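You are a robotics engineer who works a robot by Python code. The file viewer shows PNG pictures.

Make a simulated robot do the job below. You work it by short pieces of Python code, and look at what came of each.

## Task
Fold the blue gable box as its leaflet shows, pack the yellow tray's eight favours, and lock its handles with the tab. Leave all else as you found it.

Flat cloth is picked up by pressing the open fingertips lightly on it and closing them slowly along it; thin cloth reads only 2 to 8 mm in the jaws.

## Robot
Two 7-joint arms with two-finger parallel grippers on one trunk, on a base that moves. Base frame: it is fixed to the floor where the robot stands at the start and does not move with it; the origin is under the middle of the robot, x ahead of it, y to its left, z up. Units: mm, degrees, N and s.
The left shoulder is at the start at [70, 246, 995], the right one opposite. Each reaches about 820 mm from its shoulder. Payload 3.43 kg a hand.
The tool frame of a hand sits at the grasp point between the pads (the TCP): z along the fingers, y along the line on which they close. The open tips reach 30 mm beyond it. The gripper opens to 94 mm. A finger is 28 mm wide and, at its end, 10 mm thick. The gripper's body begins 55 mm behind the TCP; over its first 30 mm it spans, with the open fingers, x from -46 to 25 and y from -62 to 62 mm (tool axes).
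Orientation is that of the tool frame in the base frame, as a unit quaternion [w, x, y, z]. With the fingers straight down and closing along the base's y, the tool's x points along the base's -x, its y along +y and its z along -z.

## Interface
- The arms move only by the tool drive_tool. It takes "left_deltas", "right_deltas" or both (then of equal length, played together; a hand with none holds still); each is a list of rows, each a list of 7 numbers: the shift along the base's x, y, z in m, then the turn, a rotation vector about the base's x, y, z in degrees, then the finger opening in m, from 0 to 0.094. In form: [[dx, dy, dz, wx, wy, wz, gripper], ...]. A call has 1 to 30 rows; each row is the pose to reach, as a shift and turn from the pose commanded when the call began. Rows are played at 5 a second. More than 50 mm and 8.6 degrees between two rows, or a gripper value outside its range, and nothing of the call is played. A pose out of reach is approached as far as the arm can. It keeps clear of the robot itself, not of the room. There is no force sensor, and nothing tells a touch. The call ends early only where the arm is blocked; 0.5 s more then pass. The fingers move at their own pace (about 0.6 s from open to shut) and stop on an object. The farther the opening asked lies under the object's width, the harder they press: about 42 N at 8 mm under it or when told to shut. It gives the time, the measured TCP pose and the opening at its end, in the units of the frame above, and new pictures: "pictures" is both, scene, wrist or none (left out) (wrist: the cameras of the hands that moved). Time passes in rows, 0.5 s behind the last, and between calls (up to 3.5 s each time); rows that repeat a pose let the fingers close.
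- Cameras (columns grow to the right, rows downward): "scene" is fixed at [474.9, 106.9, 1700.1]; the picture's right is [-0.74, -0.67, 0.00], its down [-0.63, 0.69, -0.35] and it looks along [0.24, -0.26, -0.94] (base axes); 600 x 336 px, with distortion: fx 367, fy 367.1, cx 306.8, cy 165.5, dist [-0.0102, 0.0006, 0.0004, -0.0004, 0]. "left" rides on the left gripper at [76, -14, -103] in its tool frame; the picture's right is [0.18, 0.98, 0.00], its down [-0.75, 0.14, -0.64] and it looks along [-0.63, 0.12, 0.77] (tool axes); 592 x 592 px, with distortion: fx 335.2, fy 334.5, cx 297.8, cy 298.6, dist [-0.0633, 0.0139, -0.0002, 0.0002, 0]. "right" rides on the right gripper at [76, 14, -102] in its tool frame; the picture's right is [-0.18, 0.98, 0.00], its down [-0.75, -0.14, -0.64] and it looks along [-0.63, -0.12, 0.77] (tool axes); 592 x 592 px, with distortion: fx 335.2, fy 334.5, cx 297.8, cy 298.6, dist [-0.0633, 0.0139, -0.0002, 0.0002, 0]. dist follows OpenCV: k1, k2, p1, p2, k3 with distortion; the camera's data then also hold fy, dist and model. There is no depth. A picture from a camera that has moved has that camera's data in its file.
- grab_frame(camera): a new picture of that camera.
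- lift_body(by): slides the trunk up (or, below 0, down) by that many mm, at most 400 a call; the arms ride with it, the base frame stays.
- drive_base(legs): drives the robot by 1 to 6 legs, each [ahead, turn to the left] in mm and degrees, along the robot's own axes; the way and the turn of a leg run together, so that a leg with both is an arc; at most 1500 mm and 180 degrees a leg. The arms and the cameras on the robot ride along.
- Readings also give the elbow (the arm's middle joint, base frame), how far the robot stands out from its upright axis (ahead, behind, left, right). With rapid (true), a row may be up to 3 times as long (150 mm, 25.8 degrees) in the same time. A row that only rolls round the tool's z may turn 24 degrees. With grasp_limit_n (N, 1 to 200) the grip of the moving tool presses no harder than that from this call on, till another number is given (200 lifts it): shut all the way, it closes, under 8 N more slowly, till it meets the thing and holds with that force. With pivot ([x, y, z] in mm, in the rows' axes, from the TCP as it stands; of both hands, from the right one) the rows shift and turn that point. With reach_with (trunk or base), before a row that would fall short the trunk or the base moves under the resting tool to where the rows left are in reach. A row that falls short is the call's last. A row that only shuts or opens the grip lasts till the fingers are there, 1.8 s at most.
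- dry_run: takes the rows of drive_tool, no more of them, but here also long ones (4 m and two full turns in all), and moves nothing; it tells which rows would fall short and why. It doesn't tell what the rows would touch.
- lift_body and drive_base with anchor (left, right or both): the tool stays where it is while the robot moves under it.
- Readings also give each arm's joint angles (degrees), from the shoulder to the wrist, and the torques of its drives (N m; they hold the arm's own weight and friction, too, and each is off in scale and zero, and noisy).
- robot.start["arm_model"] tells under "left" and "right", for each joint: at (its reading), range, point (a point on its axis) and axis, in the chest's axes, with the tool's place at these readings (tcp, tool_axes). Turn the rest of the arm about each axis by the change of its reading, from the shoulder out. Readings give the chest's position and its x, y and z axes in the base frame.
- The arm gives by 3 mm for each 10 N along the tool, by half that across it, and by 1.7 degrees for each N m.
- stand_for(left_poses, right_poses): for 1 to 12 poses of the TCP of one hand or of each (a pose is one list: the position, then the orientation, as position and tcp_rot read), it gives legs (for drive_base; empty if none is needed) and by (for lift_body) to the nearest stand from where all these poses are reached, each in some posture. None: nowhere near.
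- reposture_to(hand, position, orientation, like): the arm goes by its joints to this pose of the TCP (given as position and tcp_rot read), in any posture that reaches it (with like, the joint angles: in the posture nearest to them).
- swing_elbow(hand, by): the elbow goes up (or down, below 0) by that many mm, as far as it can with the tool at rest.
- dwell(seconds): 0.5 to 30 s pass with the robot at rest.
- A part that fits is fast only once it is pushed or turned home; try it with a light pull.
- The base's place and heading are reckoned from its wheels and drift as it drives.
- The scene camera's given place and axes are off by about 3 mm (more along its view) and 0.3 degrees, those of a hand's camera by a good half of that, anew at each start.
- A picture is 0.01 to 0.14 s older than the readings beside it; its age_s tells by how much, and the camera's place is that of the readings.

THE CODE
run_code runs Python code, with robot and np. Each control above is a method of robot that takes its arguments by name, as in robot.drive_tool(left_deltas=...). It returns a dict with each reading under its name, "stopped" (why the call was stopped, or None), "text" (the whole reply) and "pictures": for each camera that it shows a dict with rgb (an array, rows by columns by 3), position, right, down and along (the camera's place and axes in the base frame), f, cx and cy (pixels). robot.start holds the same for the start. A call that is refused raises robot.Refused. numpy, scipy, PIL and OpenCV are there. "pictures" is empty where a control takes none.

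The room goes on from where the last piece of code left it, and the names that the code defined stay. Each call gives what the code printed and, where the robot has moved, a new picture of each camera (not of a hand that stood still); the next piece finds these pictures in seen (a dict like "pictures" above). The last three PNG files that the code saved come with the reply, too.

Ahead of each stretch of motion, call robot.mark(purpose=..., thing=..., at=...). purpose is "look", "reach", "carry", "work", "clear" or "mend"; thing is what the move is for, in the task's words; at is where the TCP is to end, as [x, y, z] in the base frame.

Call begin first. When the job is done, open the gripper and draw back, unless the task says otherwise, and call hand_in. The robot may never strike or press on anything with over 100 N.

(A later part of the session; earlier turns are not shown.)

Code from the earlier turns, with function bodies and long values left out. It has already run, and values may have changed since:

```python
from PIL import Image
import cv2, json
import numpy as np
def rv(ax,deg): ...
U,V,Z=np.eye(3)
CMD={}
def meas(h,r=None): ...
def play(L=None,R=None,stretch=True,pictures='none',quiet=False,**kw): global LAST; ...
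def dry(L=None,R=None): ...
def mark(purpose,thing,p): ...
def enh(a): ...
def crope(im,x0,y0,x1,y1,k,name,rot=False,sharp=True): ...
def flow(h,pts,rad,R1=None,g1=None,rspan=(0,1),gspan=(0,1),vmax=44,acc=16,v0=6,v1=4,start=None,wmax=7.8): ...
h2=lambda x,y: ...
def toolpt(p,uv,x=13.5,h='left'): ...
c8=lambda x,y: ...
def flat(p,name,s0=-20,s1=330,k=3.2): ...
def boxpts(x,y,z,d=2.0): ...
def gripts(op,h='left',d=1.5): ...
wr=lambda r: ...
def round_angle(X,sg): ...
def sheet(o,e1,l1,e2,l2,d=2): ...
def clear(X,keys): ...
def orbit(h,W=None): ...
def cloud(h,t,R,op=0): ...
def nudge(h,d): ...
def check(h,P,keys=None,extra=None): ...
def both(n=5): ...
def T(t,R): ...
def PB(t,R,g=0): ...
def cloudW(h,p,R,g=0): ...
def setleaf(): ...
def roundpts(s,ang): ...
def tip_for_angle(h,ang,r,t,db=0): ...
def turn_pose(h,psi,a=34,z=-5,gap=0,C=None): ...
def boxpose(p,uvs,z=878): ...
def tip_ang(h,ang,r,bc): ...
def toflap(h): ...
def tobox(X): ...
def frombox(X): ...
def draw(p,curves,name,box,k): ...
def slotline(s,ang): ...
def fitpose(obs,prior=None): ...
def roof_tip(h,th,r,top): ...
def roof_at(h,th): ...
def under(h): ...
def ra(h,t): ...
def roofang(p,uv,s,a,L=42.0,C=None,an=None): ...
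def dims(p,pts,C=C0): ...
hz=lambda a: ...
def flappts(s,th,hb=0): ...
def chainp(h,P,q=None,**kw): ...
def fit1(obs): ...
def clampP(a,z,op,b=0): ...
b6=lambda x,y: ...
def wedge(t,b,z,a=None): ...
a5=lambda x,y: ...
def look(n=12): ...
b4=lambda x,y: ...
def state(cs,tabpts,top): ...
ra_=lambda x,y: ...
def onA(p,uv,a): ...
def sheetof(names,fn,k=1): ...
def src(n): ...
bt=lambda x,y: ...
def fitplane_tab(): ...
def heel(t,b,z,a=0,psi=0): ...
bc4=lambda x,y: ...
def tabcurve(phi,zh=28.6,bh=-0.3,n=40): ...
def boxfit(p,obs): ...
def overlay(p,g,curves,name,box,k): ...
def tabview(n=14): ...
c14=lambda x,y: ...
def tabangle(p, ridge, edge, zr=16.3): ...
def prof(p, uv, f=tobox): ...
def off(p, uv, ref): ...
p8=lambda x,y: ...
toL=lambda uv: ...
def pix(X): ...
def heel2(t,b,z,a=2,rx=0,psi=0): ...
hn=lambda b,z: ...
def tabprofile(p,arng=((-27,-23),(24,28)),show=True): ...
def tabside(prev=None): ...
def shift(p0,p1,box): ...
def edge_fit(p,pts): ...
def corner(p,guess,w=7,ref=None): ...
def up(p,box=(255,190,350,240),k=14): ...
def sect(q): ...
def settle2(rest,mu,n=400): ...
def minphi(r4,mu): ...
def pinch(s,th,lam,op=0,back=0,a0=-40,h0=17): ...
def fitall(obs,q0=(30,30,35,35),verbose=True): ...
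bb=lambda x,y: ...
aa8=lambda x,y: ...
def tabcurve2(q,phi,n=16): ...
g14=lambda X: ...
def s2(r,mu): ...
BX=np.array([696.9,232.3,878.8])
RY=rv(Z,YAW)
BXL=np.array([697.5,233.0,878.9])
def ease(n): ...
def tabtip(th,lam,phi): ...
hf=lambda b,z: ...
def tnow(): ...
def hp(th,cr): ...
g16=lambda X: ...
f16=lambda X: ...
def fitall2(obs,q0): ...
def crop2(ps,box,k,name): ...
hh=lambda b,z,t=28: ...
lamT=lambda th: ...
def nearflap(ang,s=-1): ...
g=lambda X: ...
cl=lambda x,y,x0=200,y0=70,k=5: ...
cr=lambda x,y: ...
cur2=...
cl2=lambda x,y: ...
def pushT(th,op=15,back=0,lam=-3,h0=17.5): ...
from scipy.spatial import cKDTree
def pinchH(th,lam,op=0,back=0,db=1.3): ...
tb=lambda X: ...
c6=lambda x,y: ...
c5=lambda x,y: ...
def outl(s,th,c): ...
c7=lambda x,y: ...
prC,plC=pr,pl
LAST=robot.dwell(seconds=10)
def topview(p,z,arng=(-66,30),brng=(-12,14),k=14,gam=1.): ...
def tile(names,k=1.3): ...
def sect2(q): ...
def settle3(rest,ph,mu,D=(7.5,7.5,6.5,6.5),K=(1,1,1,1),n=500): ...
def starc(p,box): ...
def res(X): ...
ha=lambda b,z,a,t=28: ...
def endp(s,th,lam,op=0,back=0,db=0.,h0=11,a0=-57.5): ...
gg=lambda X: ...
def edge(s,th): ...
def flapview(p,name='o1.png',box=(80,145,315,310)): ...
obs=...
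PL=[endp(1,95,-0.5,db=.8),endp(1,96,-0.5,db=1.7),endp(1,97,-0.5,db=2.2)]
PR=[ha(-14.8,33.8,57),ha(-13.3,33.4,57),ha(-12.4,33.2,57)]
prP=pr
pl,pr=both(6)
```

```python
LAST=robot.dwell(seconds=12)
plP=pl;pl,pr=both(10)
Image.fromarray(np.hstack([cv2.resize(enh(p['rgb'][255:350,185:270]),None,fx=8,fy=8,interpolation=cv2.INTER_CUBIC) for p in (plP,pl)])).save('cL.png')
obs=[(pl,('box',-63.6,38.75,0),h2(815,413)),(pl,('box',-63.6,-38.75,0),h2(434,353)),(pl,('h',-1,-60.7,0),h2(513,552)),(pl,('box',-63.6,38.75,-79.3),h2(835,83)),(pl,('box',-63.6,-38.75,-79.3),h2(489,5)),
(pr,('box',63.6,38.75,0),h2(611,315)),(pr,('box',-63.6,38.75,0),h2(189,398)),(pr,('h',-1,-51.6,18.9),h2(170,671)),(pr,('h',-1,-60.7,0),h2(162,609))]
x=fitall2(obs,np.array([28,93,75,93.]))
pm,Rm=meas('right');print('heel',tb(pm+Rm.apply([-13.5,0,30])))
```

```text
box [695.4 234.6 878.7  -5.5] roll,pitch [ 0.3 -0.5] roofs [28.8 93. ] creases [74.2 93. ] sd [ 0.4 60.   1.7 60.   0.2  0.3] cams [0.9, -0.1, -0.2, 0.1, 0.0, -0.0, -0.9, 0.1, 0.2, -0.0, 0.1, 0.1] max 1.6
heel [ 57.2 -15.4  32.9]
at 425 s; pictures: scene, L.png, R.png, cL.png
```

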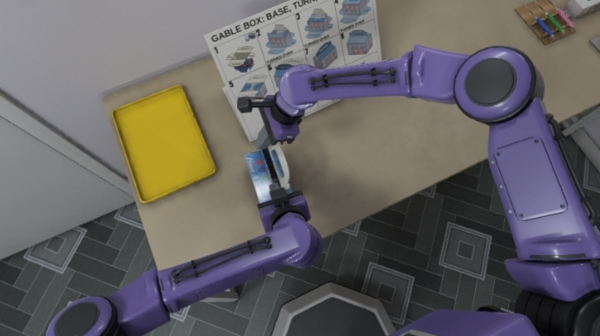

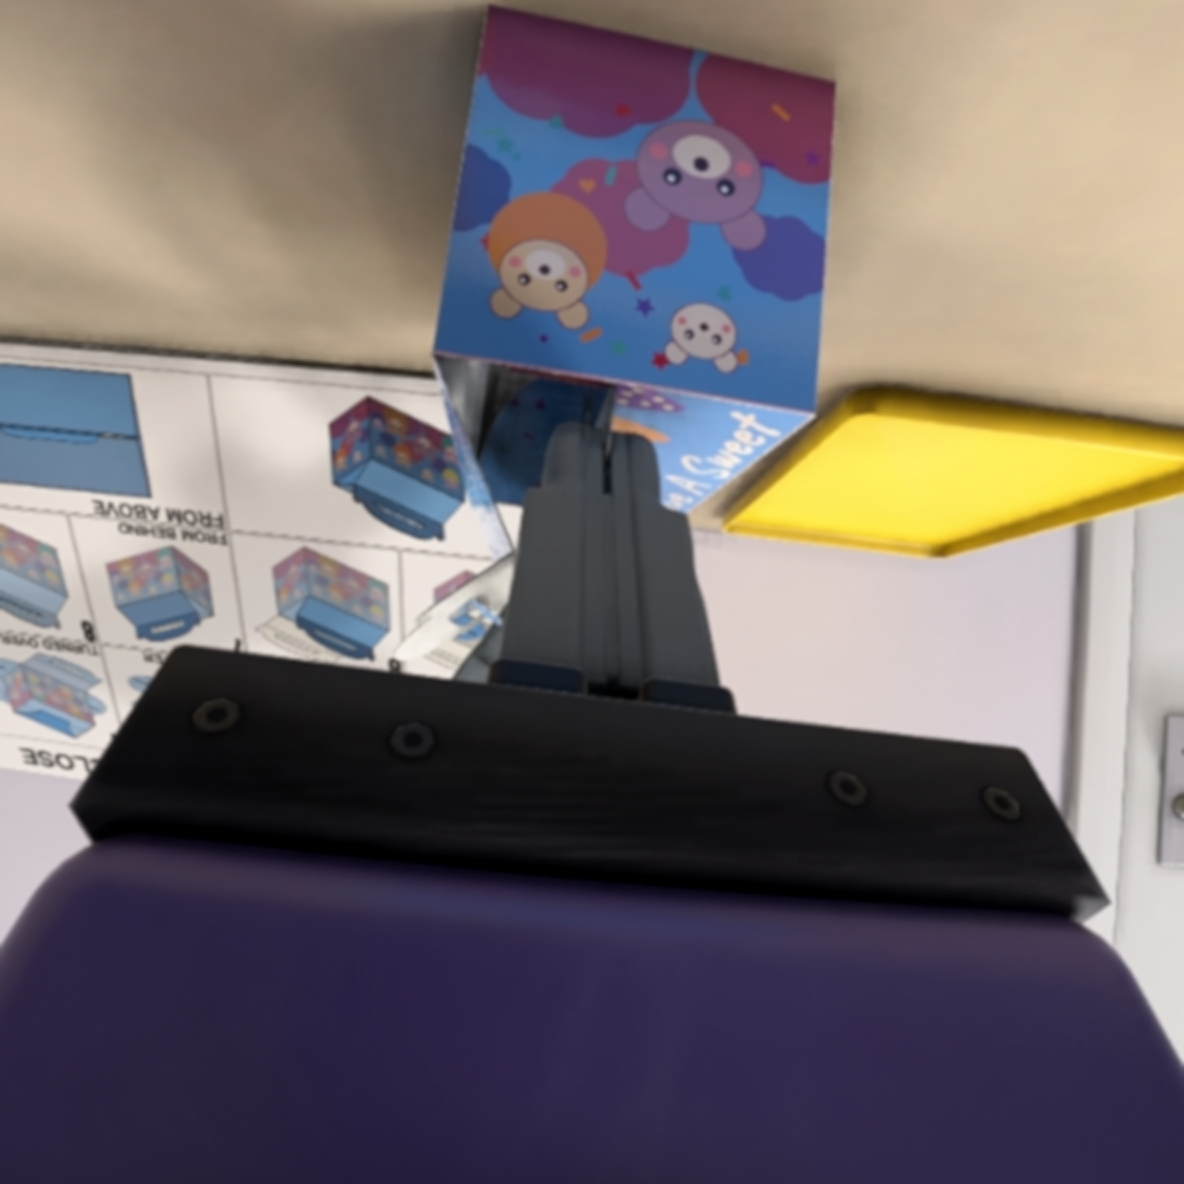

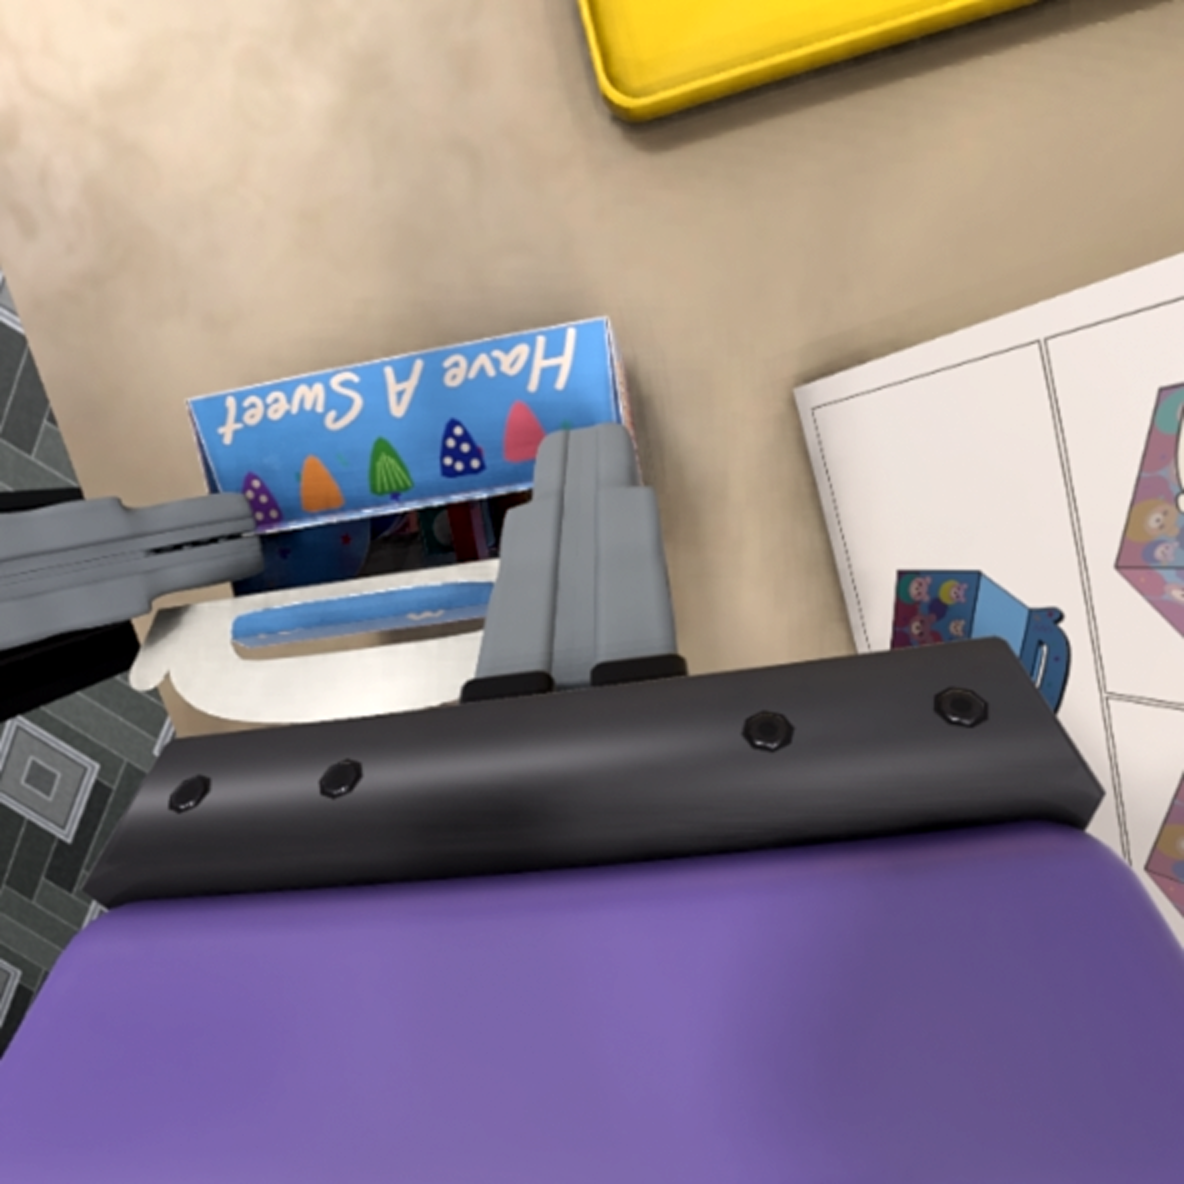

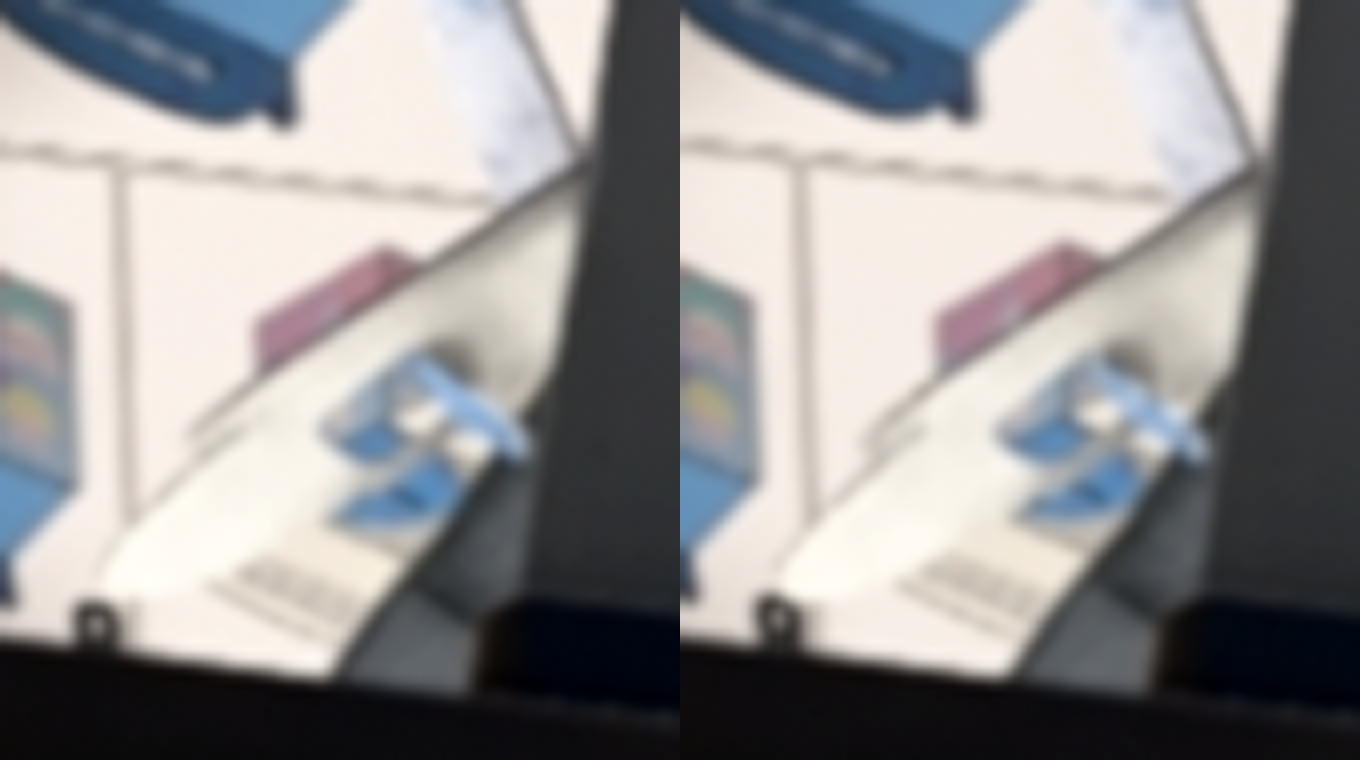

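```python
e=ease(6)
PL=[endp(1,98.7+(64-98.7)*t,-1-2*t,db=2.6-1.1*t) for t in e]+[endp(1,63,-3,op=4,db=1.5),endp(1,60,-3,op=7.5,db=1.5),endp(1,58,-3,op=11,db=1.5)]
PR=[ha(-12.4+(-21+12.4)*t**1.5,33.2+(48-33.2)*t,57-3*t) for t in e]
dry(L=PL,R=PR)
mark('mend','blue gable box: let the roof with the hole come up',PL[-1][0])
play(L=PL,R=PR,stretch=False)
pl,pr=both(8)
crope(pl['rgb'],190,90,430,310,5,'cL.png')
```

```text
left 9 every row is in reach
right 6 every row is in reach
t 427.0 chest z 1256.2
left at [629.9 240.6 942.6] err [ 0.9 -2.3 -0.6] rot err [-0.1 -0.  -0.5] w 11.2 q [65.0, 20.6, 80.8, 111.9, -16.8, 104.5, -120.5]
right at [747.  202.8 960.3] err [-1.5 -1.3  0.7] rot err [0.3 0.  0.2] w 0.1 q [105.9, 19.2, 42.8, 79.2, -20.2, -41.9, 127.9]
at 427 s; pictures: scene, right, left, L.png, R.png, cL.png
```

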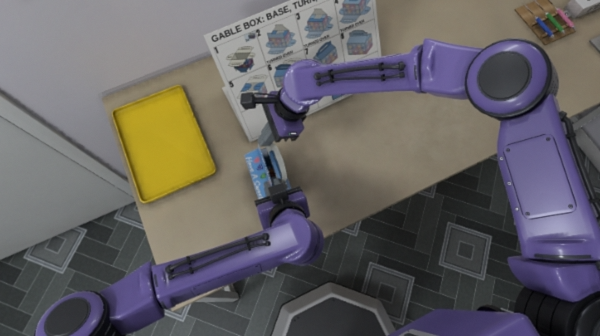

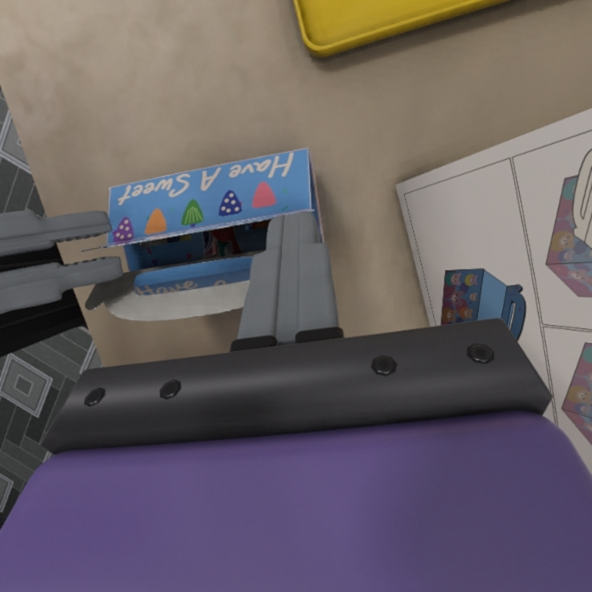

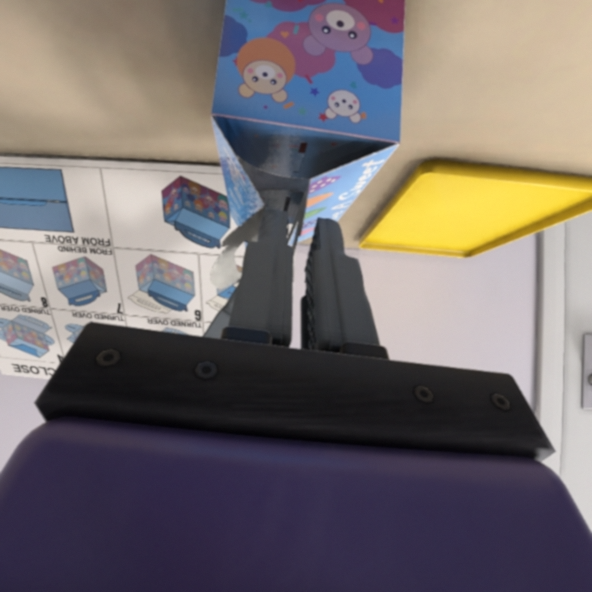

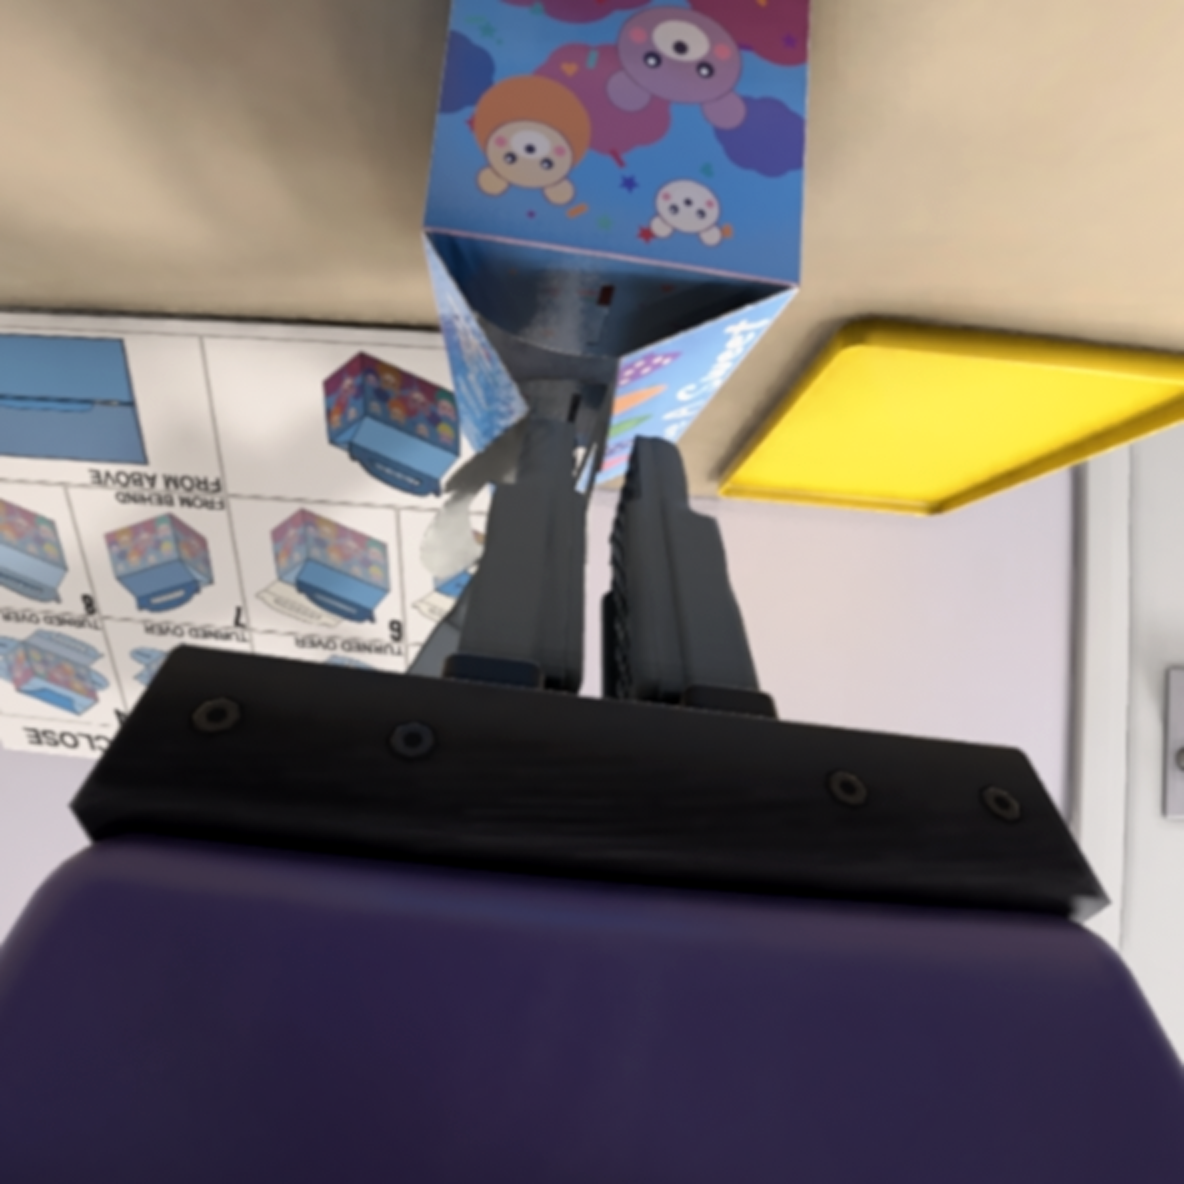

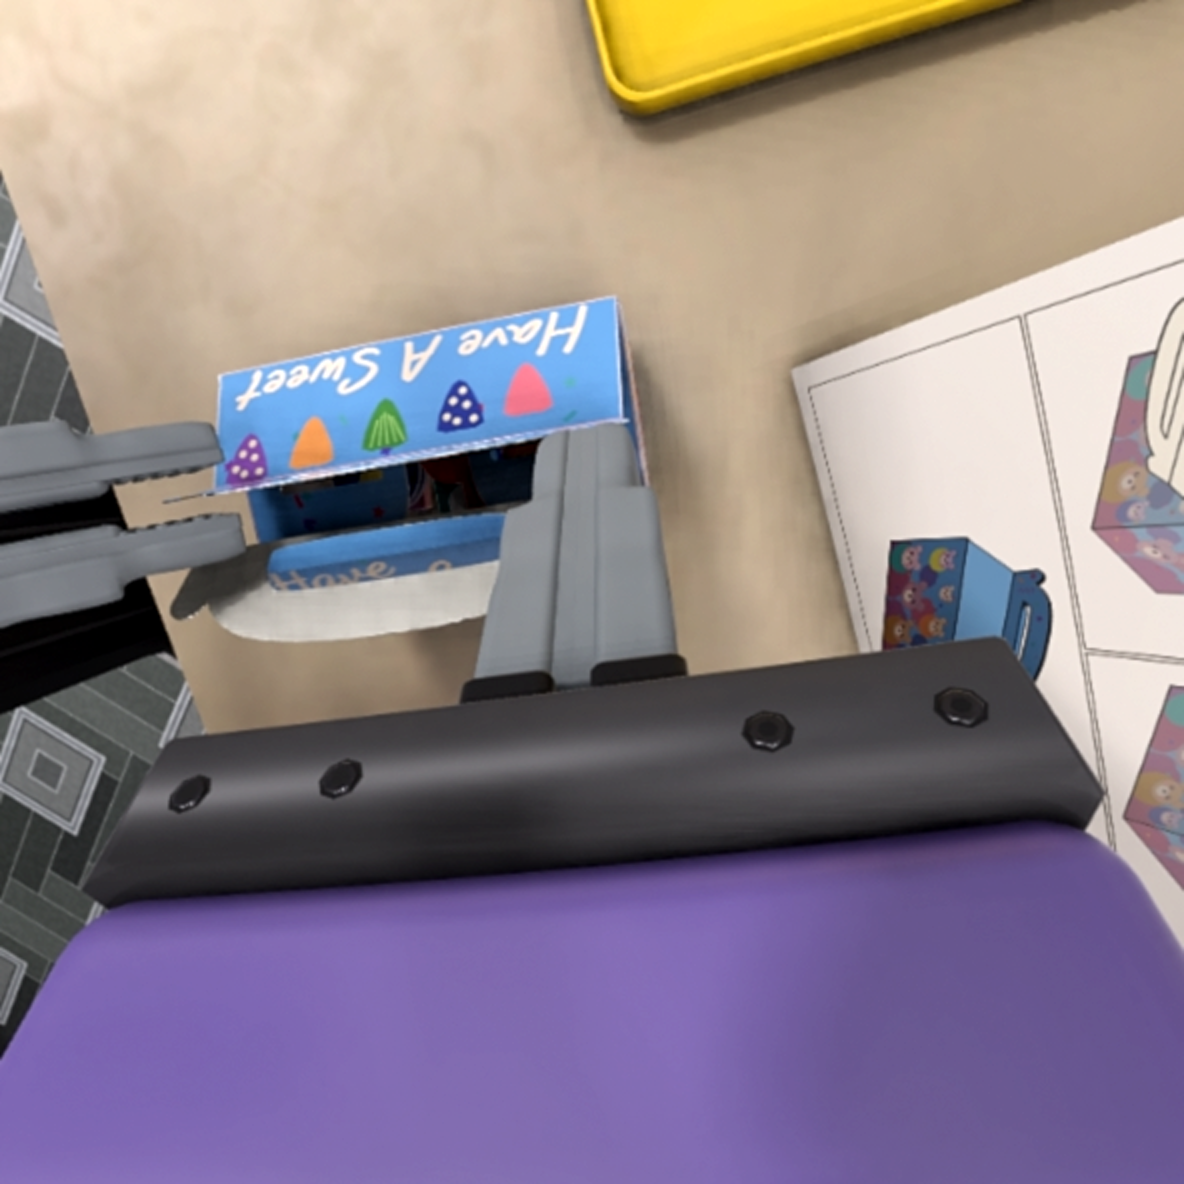

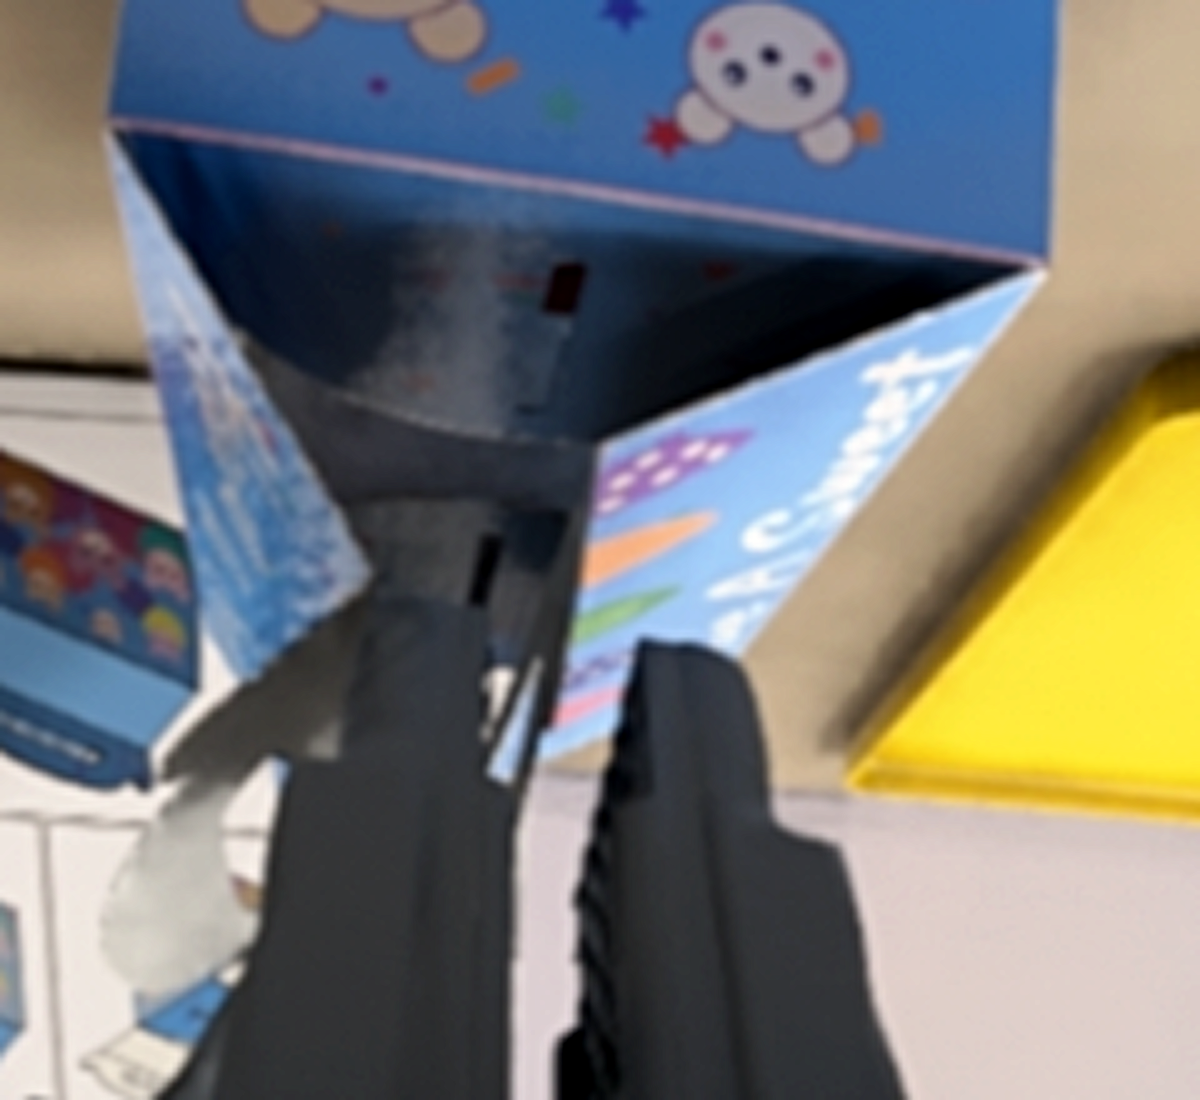

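```python
c8=lambda x,y:cl(x,y,190,90,5)
obs=[(pl,('h',-1,-60.7,0),c8(374,574)),(pl,('box',-63.6,38.75,0),c8(1047,264)),(pl,('box',-63.6,-38.75,0),c8(108,122)),(pl,('h',1,-60.7,0),c8(600,444)),(pl,('h',-1,-51.6,18.9),c8(195,768)),
(pr,('box',63.6,38.75,0),h2(617,296)),(pr,('box',-63.6,38.75,0),h2(218,375)),(pr,('h',-1,-51.6,18.9),h2(209,604)),(pr,('h',1,-60.7,0),h2(214,490)),(pr,('h',1,-51.6,18.9),h2(203,496))]
x=fitall2(obs,np.array([35,60,75,57.]))
pm,Rm=meas('right');print('heel',tb(pm+Rm.apply([-13.5,0,30])))
FRb=(rv(Z,x[3]).inv().apply(pm+Rm.apply(gripts(0.1,'right')[0])-x[:3]));print('right gap to tab flap',cKDTree(flappts(-1,x[4],x[6])).query(FRb)[0].min())
pm,Rm=meas('left');print('corner',tb(pm+Rm.apply([13.5,0,30])),tb(pm+Rm.apply([13.5,-15.6,30])))
gg=lambda X:x[:3]+(rv(Z,x[3])*rv(U,x[8])*rv(V,x[9])).apply(X)
overlay(pl,gg,cur2,'o2.png',(190,90,430,310),5)
```

```text
box [695.4 234.3 878.6  -5.5] roll,pitch [0.5 0. ] roofs [35.2 60.5] creases [77.7 55.4] sd [0.3 0.4 1.1 1.4 0.3 0.5] cams [0.2, -0.2, 0.3, 0.1, 0.1, 0.0, -0.2, 0.2, -0.3, -0.1, -0.1, -0.0] max 2.7
heel [ 54.3 -24.1  48.8]
right gap to tab flap 2.755340027451558
corner [-54.1   1.5  33.2] [-54.3 -14.1  32.5]
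at 427 s; pictures: o2.png
```

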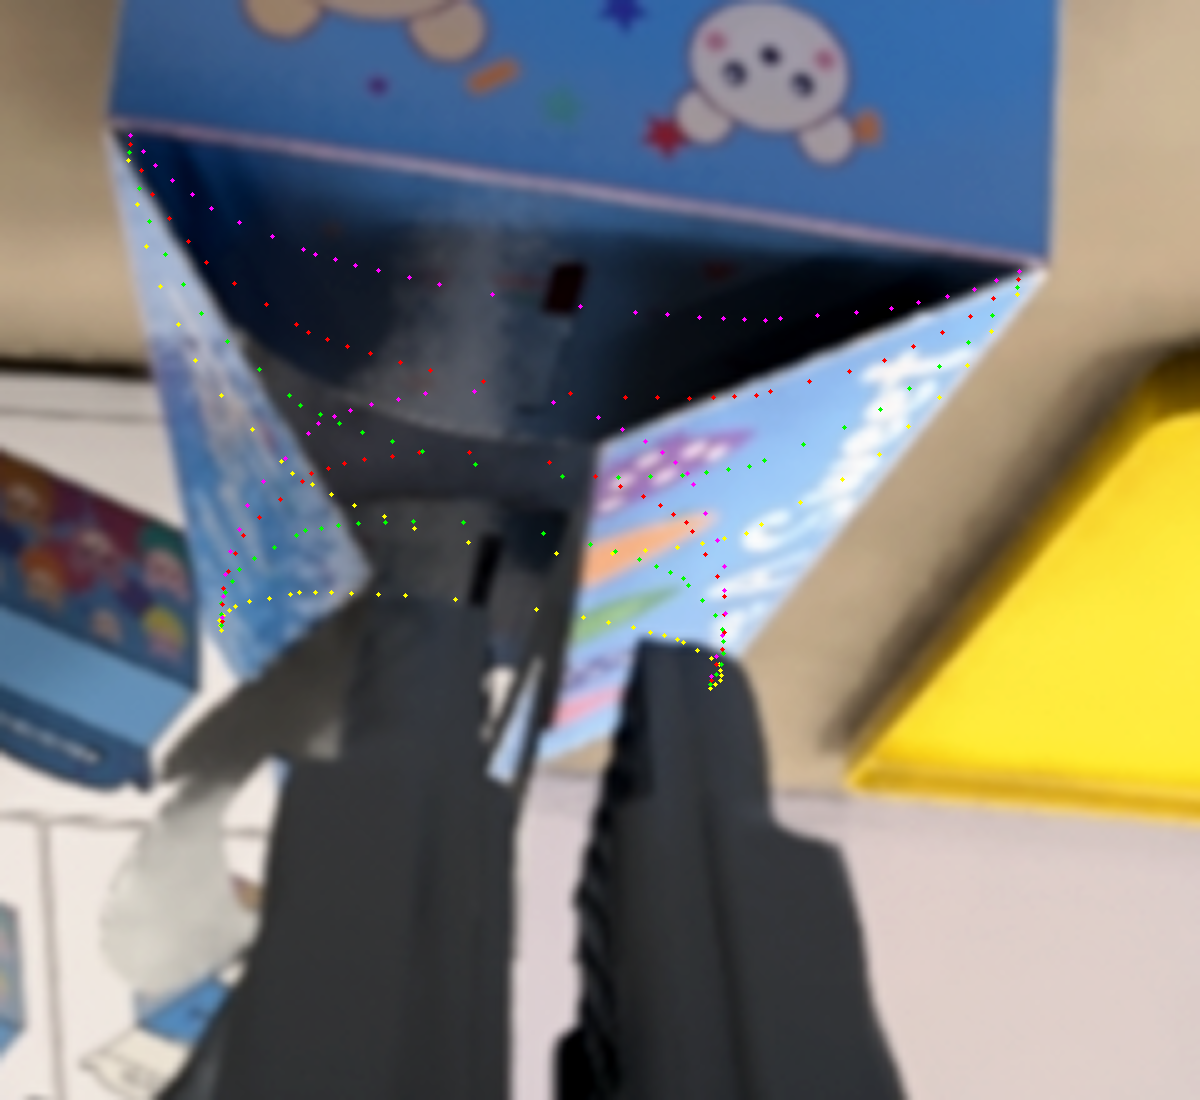

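```python
def endq(s,th,lam,op=0,back=0,db=0.,h0=11): return endp(s,th,lam,op,back,db+1.6,h0,a0=-59)
R0_=CMD['left'][1]
def pushH(th,op=11):
    ln=np.radians(55.5+.3*(60.5-th)-th);t=np.radians(th)
    c=np.array([-57.5,38.75-42*np.sin(t)+12*np.sin(ln)+2.4,42*np.cos(t)+12*np.cos(ln)+.3])
    return (BXL+RY.apply(c)-R0_.apply([13.5,-op/2,30]),R0_,op)
P1=[pushH(58),pushH(52),pushH(45),pushH(40)]
pE=endq(-1,44,25,18)
c0=P1[-1][0]-R0_.apply([0,0,24])+RY.apply([0,-6,0]);c1=endq(-1,44,25,18,26)[0]
P2=flow('left',[c0,c1,pE[0]],[(9,12),(12,10)],R1=pE[1],g1=18,rspan=(.2,.8),gspan=(.2,.7),vmax=24,acc=10,start=P1[-1])
for p in P2:
    F,_=cloudW('left',p[0],p[1],p[2]);F=F-[-1.5,2.0+.7,0];print(tobox(p[0]+p[1].apply([13.5,0,30])).round(1),round(p[2]),cKDTree(flappts(1,46,56)).query(F)[0].min().round(1),cKDTree(flappts(-1,44,76)).query(F)[0].min().round(1))
PR=[ha(-21+3*t,48+32*t,54) for t in ease(5)]
dry(L=P1+P2,R=PR)
```

```text
[-64.3  21.8  51.3] 11 2.1 23.2
[-71.6  17.8  58.4] 12 12.5 24.8
[-74.7   8.3  59.5] 14 16.2 19.0
[-75.7  -3.2  58.3] 16 18.7 13.6
[-76.  -13.2  57.2] 18 23.2 14.3
[-72.2 -16.5  53.1] 18 21.6 11.2
[-63.7 -13.2  45.3] 18 12.9 5.9
[-58.5 -11.   40.6] 18 9.4 4.8
left 12 every row is in reach
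right 5 every row is in reach
at 427 s; pictures: scene
```

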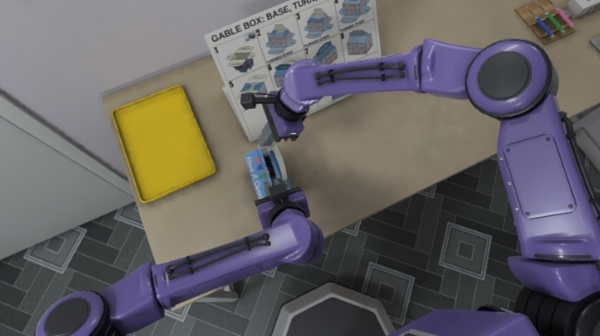

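```python
mark('mend','blue gable box: move the hole roof aside and take the tab handle',pE[0])
play(L=P1+P2,R=PR,stretch=False)
pl,pr=both(8)
```

```text
t 429.8 chest z 1256.6
left at [624.6 213.5 946.9] err [-0.2 -1.7 -0.4] rot err [ 0.1  0.1 -0.4] w 17.4 q [75.0, 2.3, 71.1, 98.9, -15.3, 124.8, -136.0]
right at [748.  206.7 991.6] err [-0.7 -0.3 -0. ] rot err [0.3 0.  0.2] w 0.1 q [110.2, 19.4, 42.6, 81.1, -18.4, -44.1, 129.9]
at 430 s; pictures: scene, right, left, L.png, R.png
```

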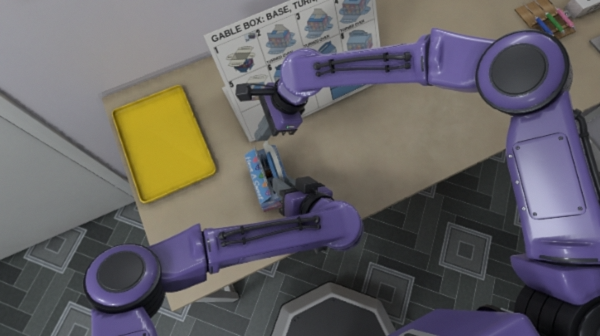

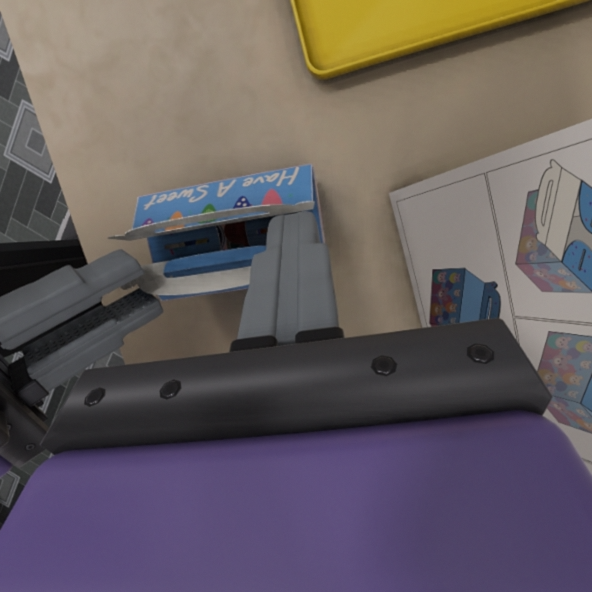

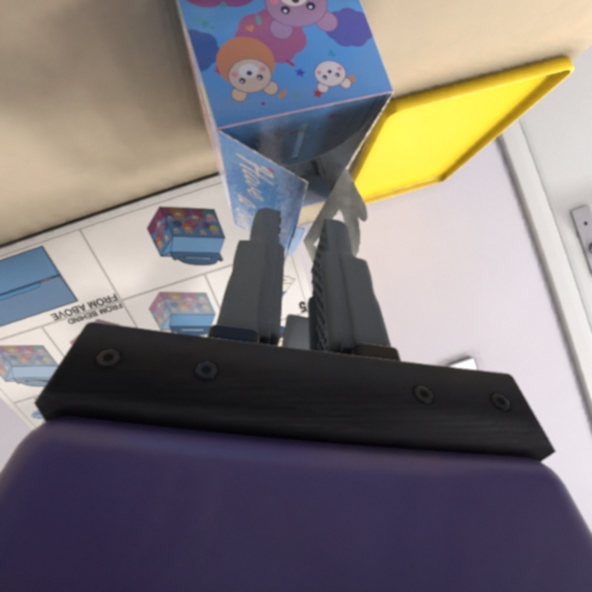

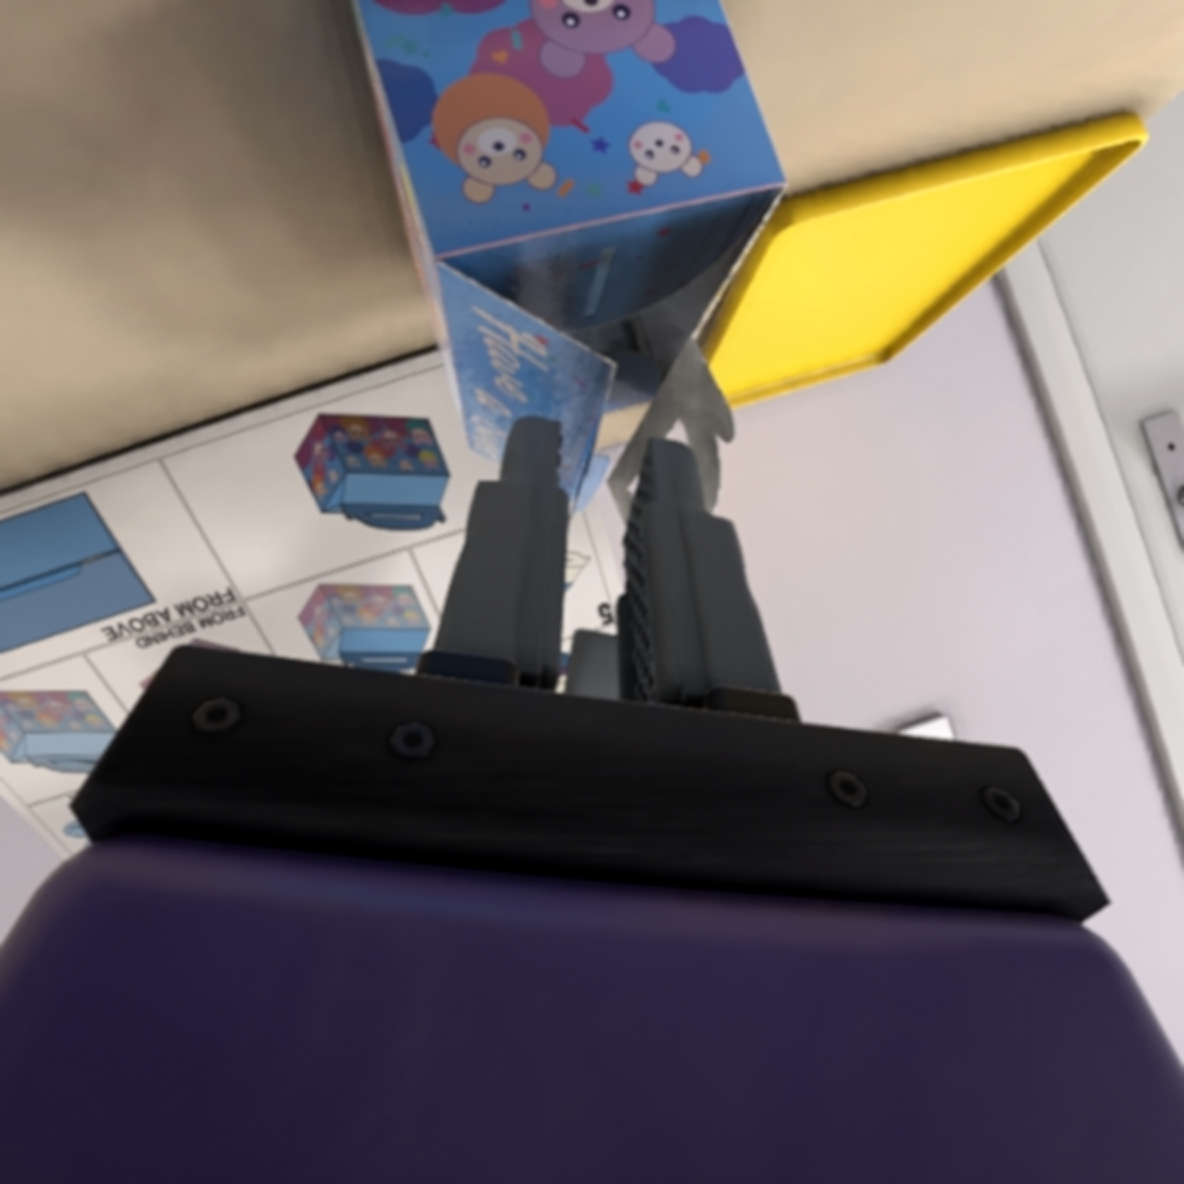

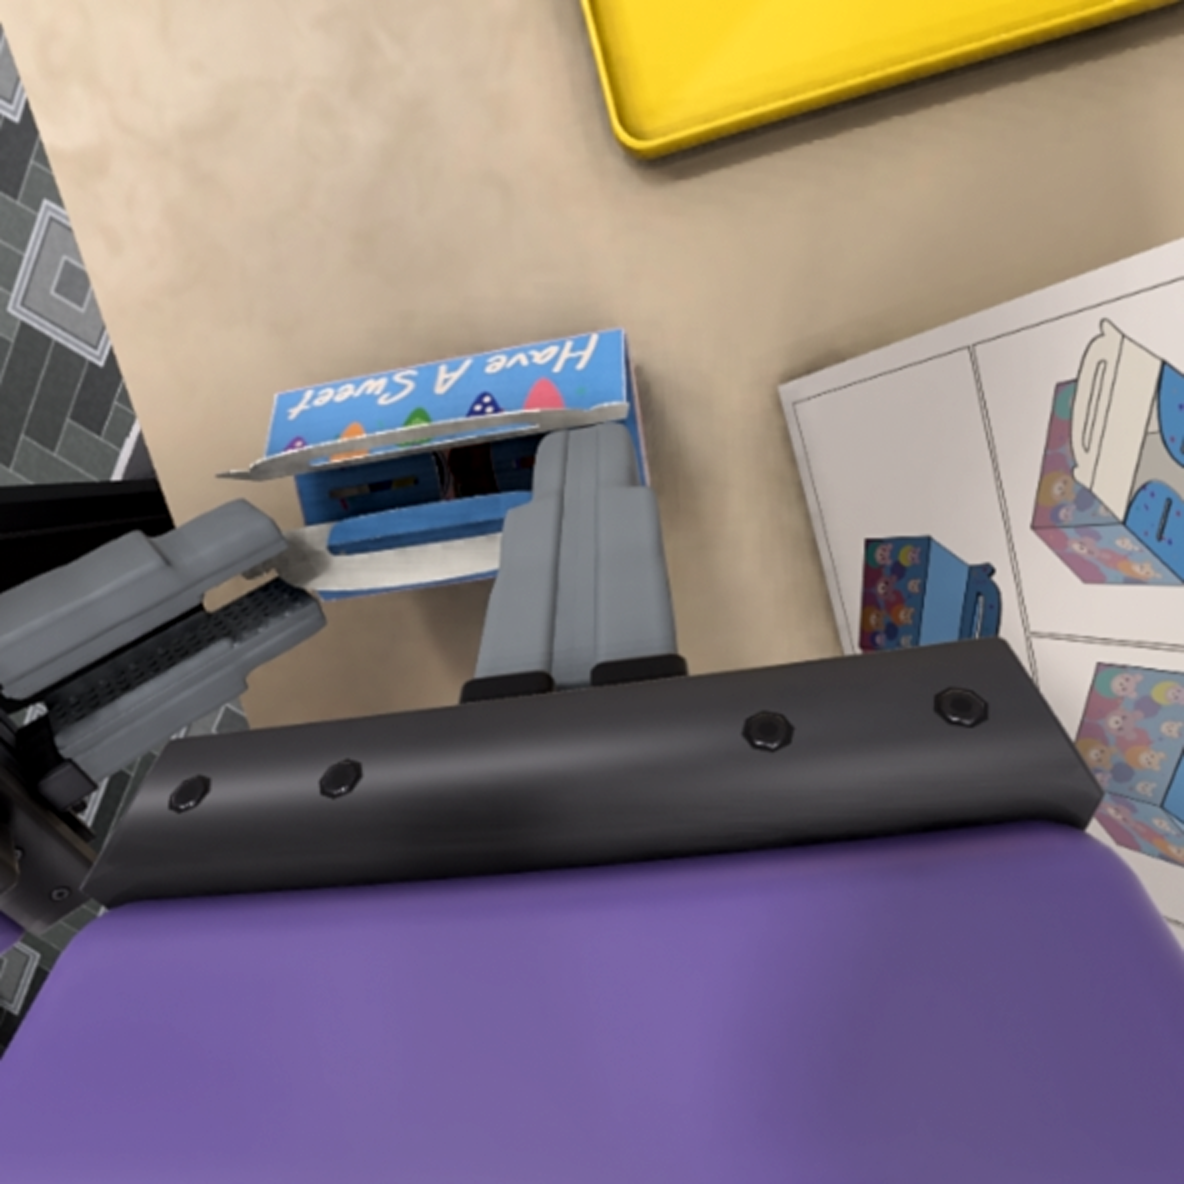

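```python
obs=[(pl,('h',-1,-60.7,0),h2(615,366)),(pl,('box',-63.6,38.75,0),h2(787,185)),(pl,('box',-63.6,-38.75,0),h2(436,258)),(pl,('h',1,-60.7,0),h2(694,337)),(pl,('h',1,-51.6,18.9),h2(716,432)),
(pr,('box',63.6,38.75,0),h2(624,327)),(pr,('box',-63.6,38.75,0),h2(275,394)),(pr,('h',1,-51.6,18.9),h2(249,469)),(pr,('h',1,-60.7,0),h2(257,479)),(pr,('h',1,60.7,0),h2(626,416)),(pr,('h',-1,-51.6,18.9),h2(281,568))]
x=fitall2(obs,np.array([44,44,75,57.]))
pm,Rm=meas('left');print('corner',tb(pm+Rm.apply([13.5,0,30])))
gg=lambda X:x[:3]+(rv(Z,x[3])*rv(U,x[8])*rv(V,x[9])).apply(X)
overlay(pr,gg,[(outl(-1,x[4],c_),col) for c_,col in ((60,(255,255,0)),(70,(0,255,0)),(80,(255,0,0)))]+[(outl(1,x[5],x[7]),(255,0,255))],'o1.png',(100,190,330,320),6)
off=RY.inv().apply(x[:3]-BX);print(off)
for lamE in (6,9,12):
    print(lamE,[cKDTree(flappts(1,x[5],x[7])).query(cloudW('left',*endq(-1,th,np.interp(th,[44,95],[25,lamE])))[0]-off-[0,1.5,0])[0].min().round(1) for th in (55,62,68,74,80,88,95)])
```

```text
box [696.1 235.2 877.7  -5.2] roll,pitch [0.5 0.7] roofs [44.4 47.1] creases [81.8 54.7] sd [0.4 0.4 2.1 1.1 0.3 0.4] cams [0.2, -0.1, 0.7, -0.0, -0.0, -0.0, -0.2, 0.1, -0.6, -0.0, -0.1, 0.0] max 2.7
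corner [-57.4 -15.3  41.3]
[-1.1  2.8 -1.1]
6 [np.float64(10.3), np.float64(6.4), np.float64(3.4), np.float64(0.9), np.float64(0.6), np.float64(0.2), np.float64(0.3)]
9 [np.float64(10.5), np.float64(6.7), np.float64(3.8), np.float64(1.3), np.float64(0.8), np.float64(0.5), np.float64(0.6)]
12 [np.float64(10.7), np.float64(7.0), np.float64(4.2), np.float64(1.8), np.float64(1.5), np.float64(1.7), np.float64(2.1)]
at 430 s; pictures: o1.png
```

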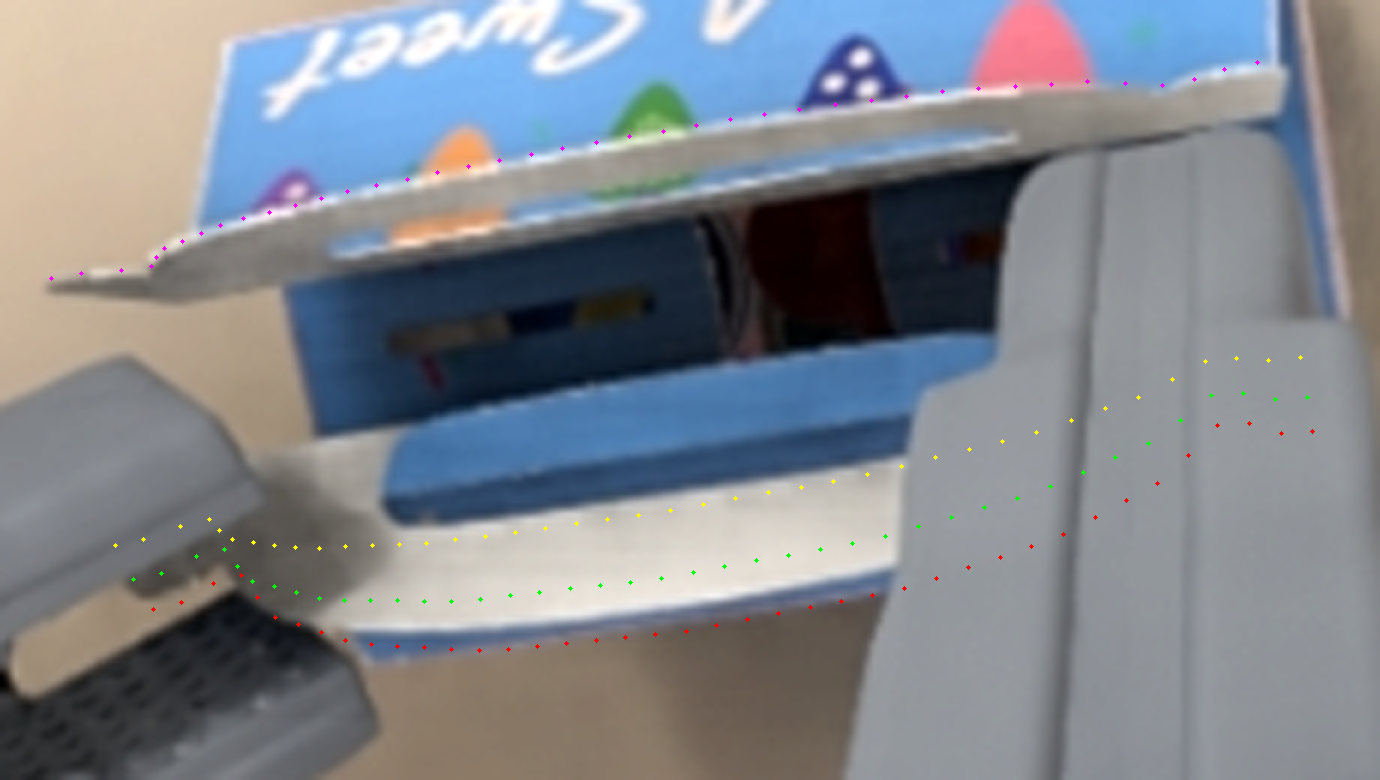

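```python
lamS=lambda th:np.interp(th,[44,76,96],[26,25,18])
def clr(th):
    p=pinch(-1,th,lamS(th),0,0,-57.5,11);F,_=cloudW('left',*p);F=F-RY.inv().apply(BXL-BX);return cKDTree(flappts(1,47.1,54.7)).query(F)[0].min().round(1)
print([clr(t_) for t_ in (62,68,74,80,88,95)])
PL=[endq(-1,44.4,26,8,db=1.0),endq(-1,44.4,26,0,db=1.3),endq(-1,44.4,26,0,db=1.3)]+[endq(-1,th,lamS(th),db=1.3) for th in 44.4+(94-44.4)*ease(8)]
dry(L=PL)
mark('mend','blue gable box: crease the tab roof deeper',PL[-1][0])
play(L=PL)
pl,pr=both(8)
print(LAST['left_joint torques'])
flapview(pr,box=(120,150,340,310))
```

```text
[np.float64(7.2), np.float64(4.8), np.float64(3.0), np.float64(3.3), np.float64(4.0), np.float64(4.7)]
left 11 every row is in reach
t 432.3 chest z 1256.7
left at [626.8 231.7 923.5] err [ 0.2 -1.7  7.7] rot err [-1.  -1.1 -0. ] w 0.4 q [70.2, 8.9, 71.6, 102.1, -18.3, 116.4, -127.5]
[6.66, -0.05, 2.32, 2.74, 1.75, 0.19, -0.59]
at 432 s; pictures: scene, left, L.png, R.png, o1.png
```

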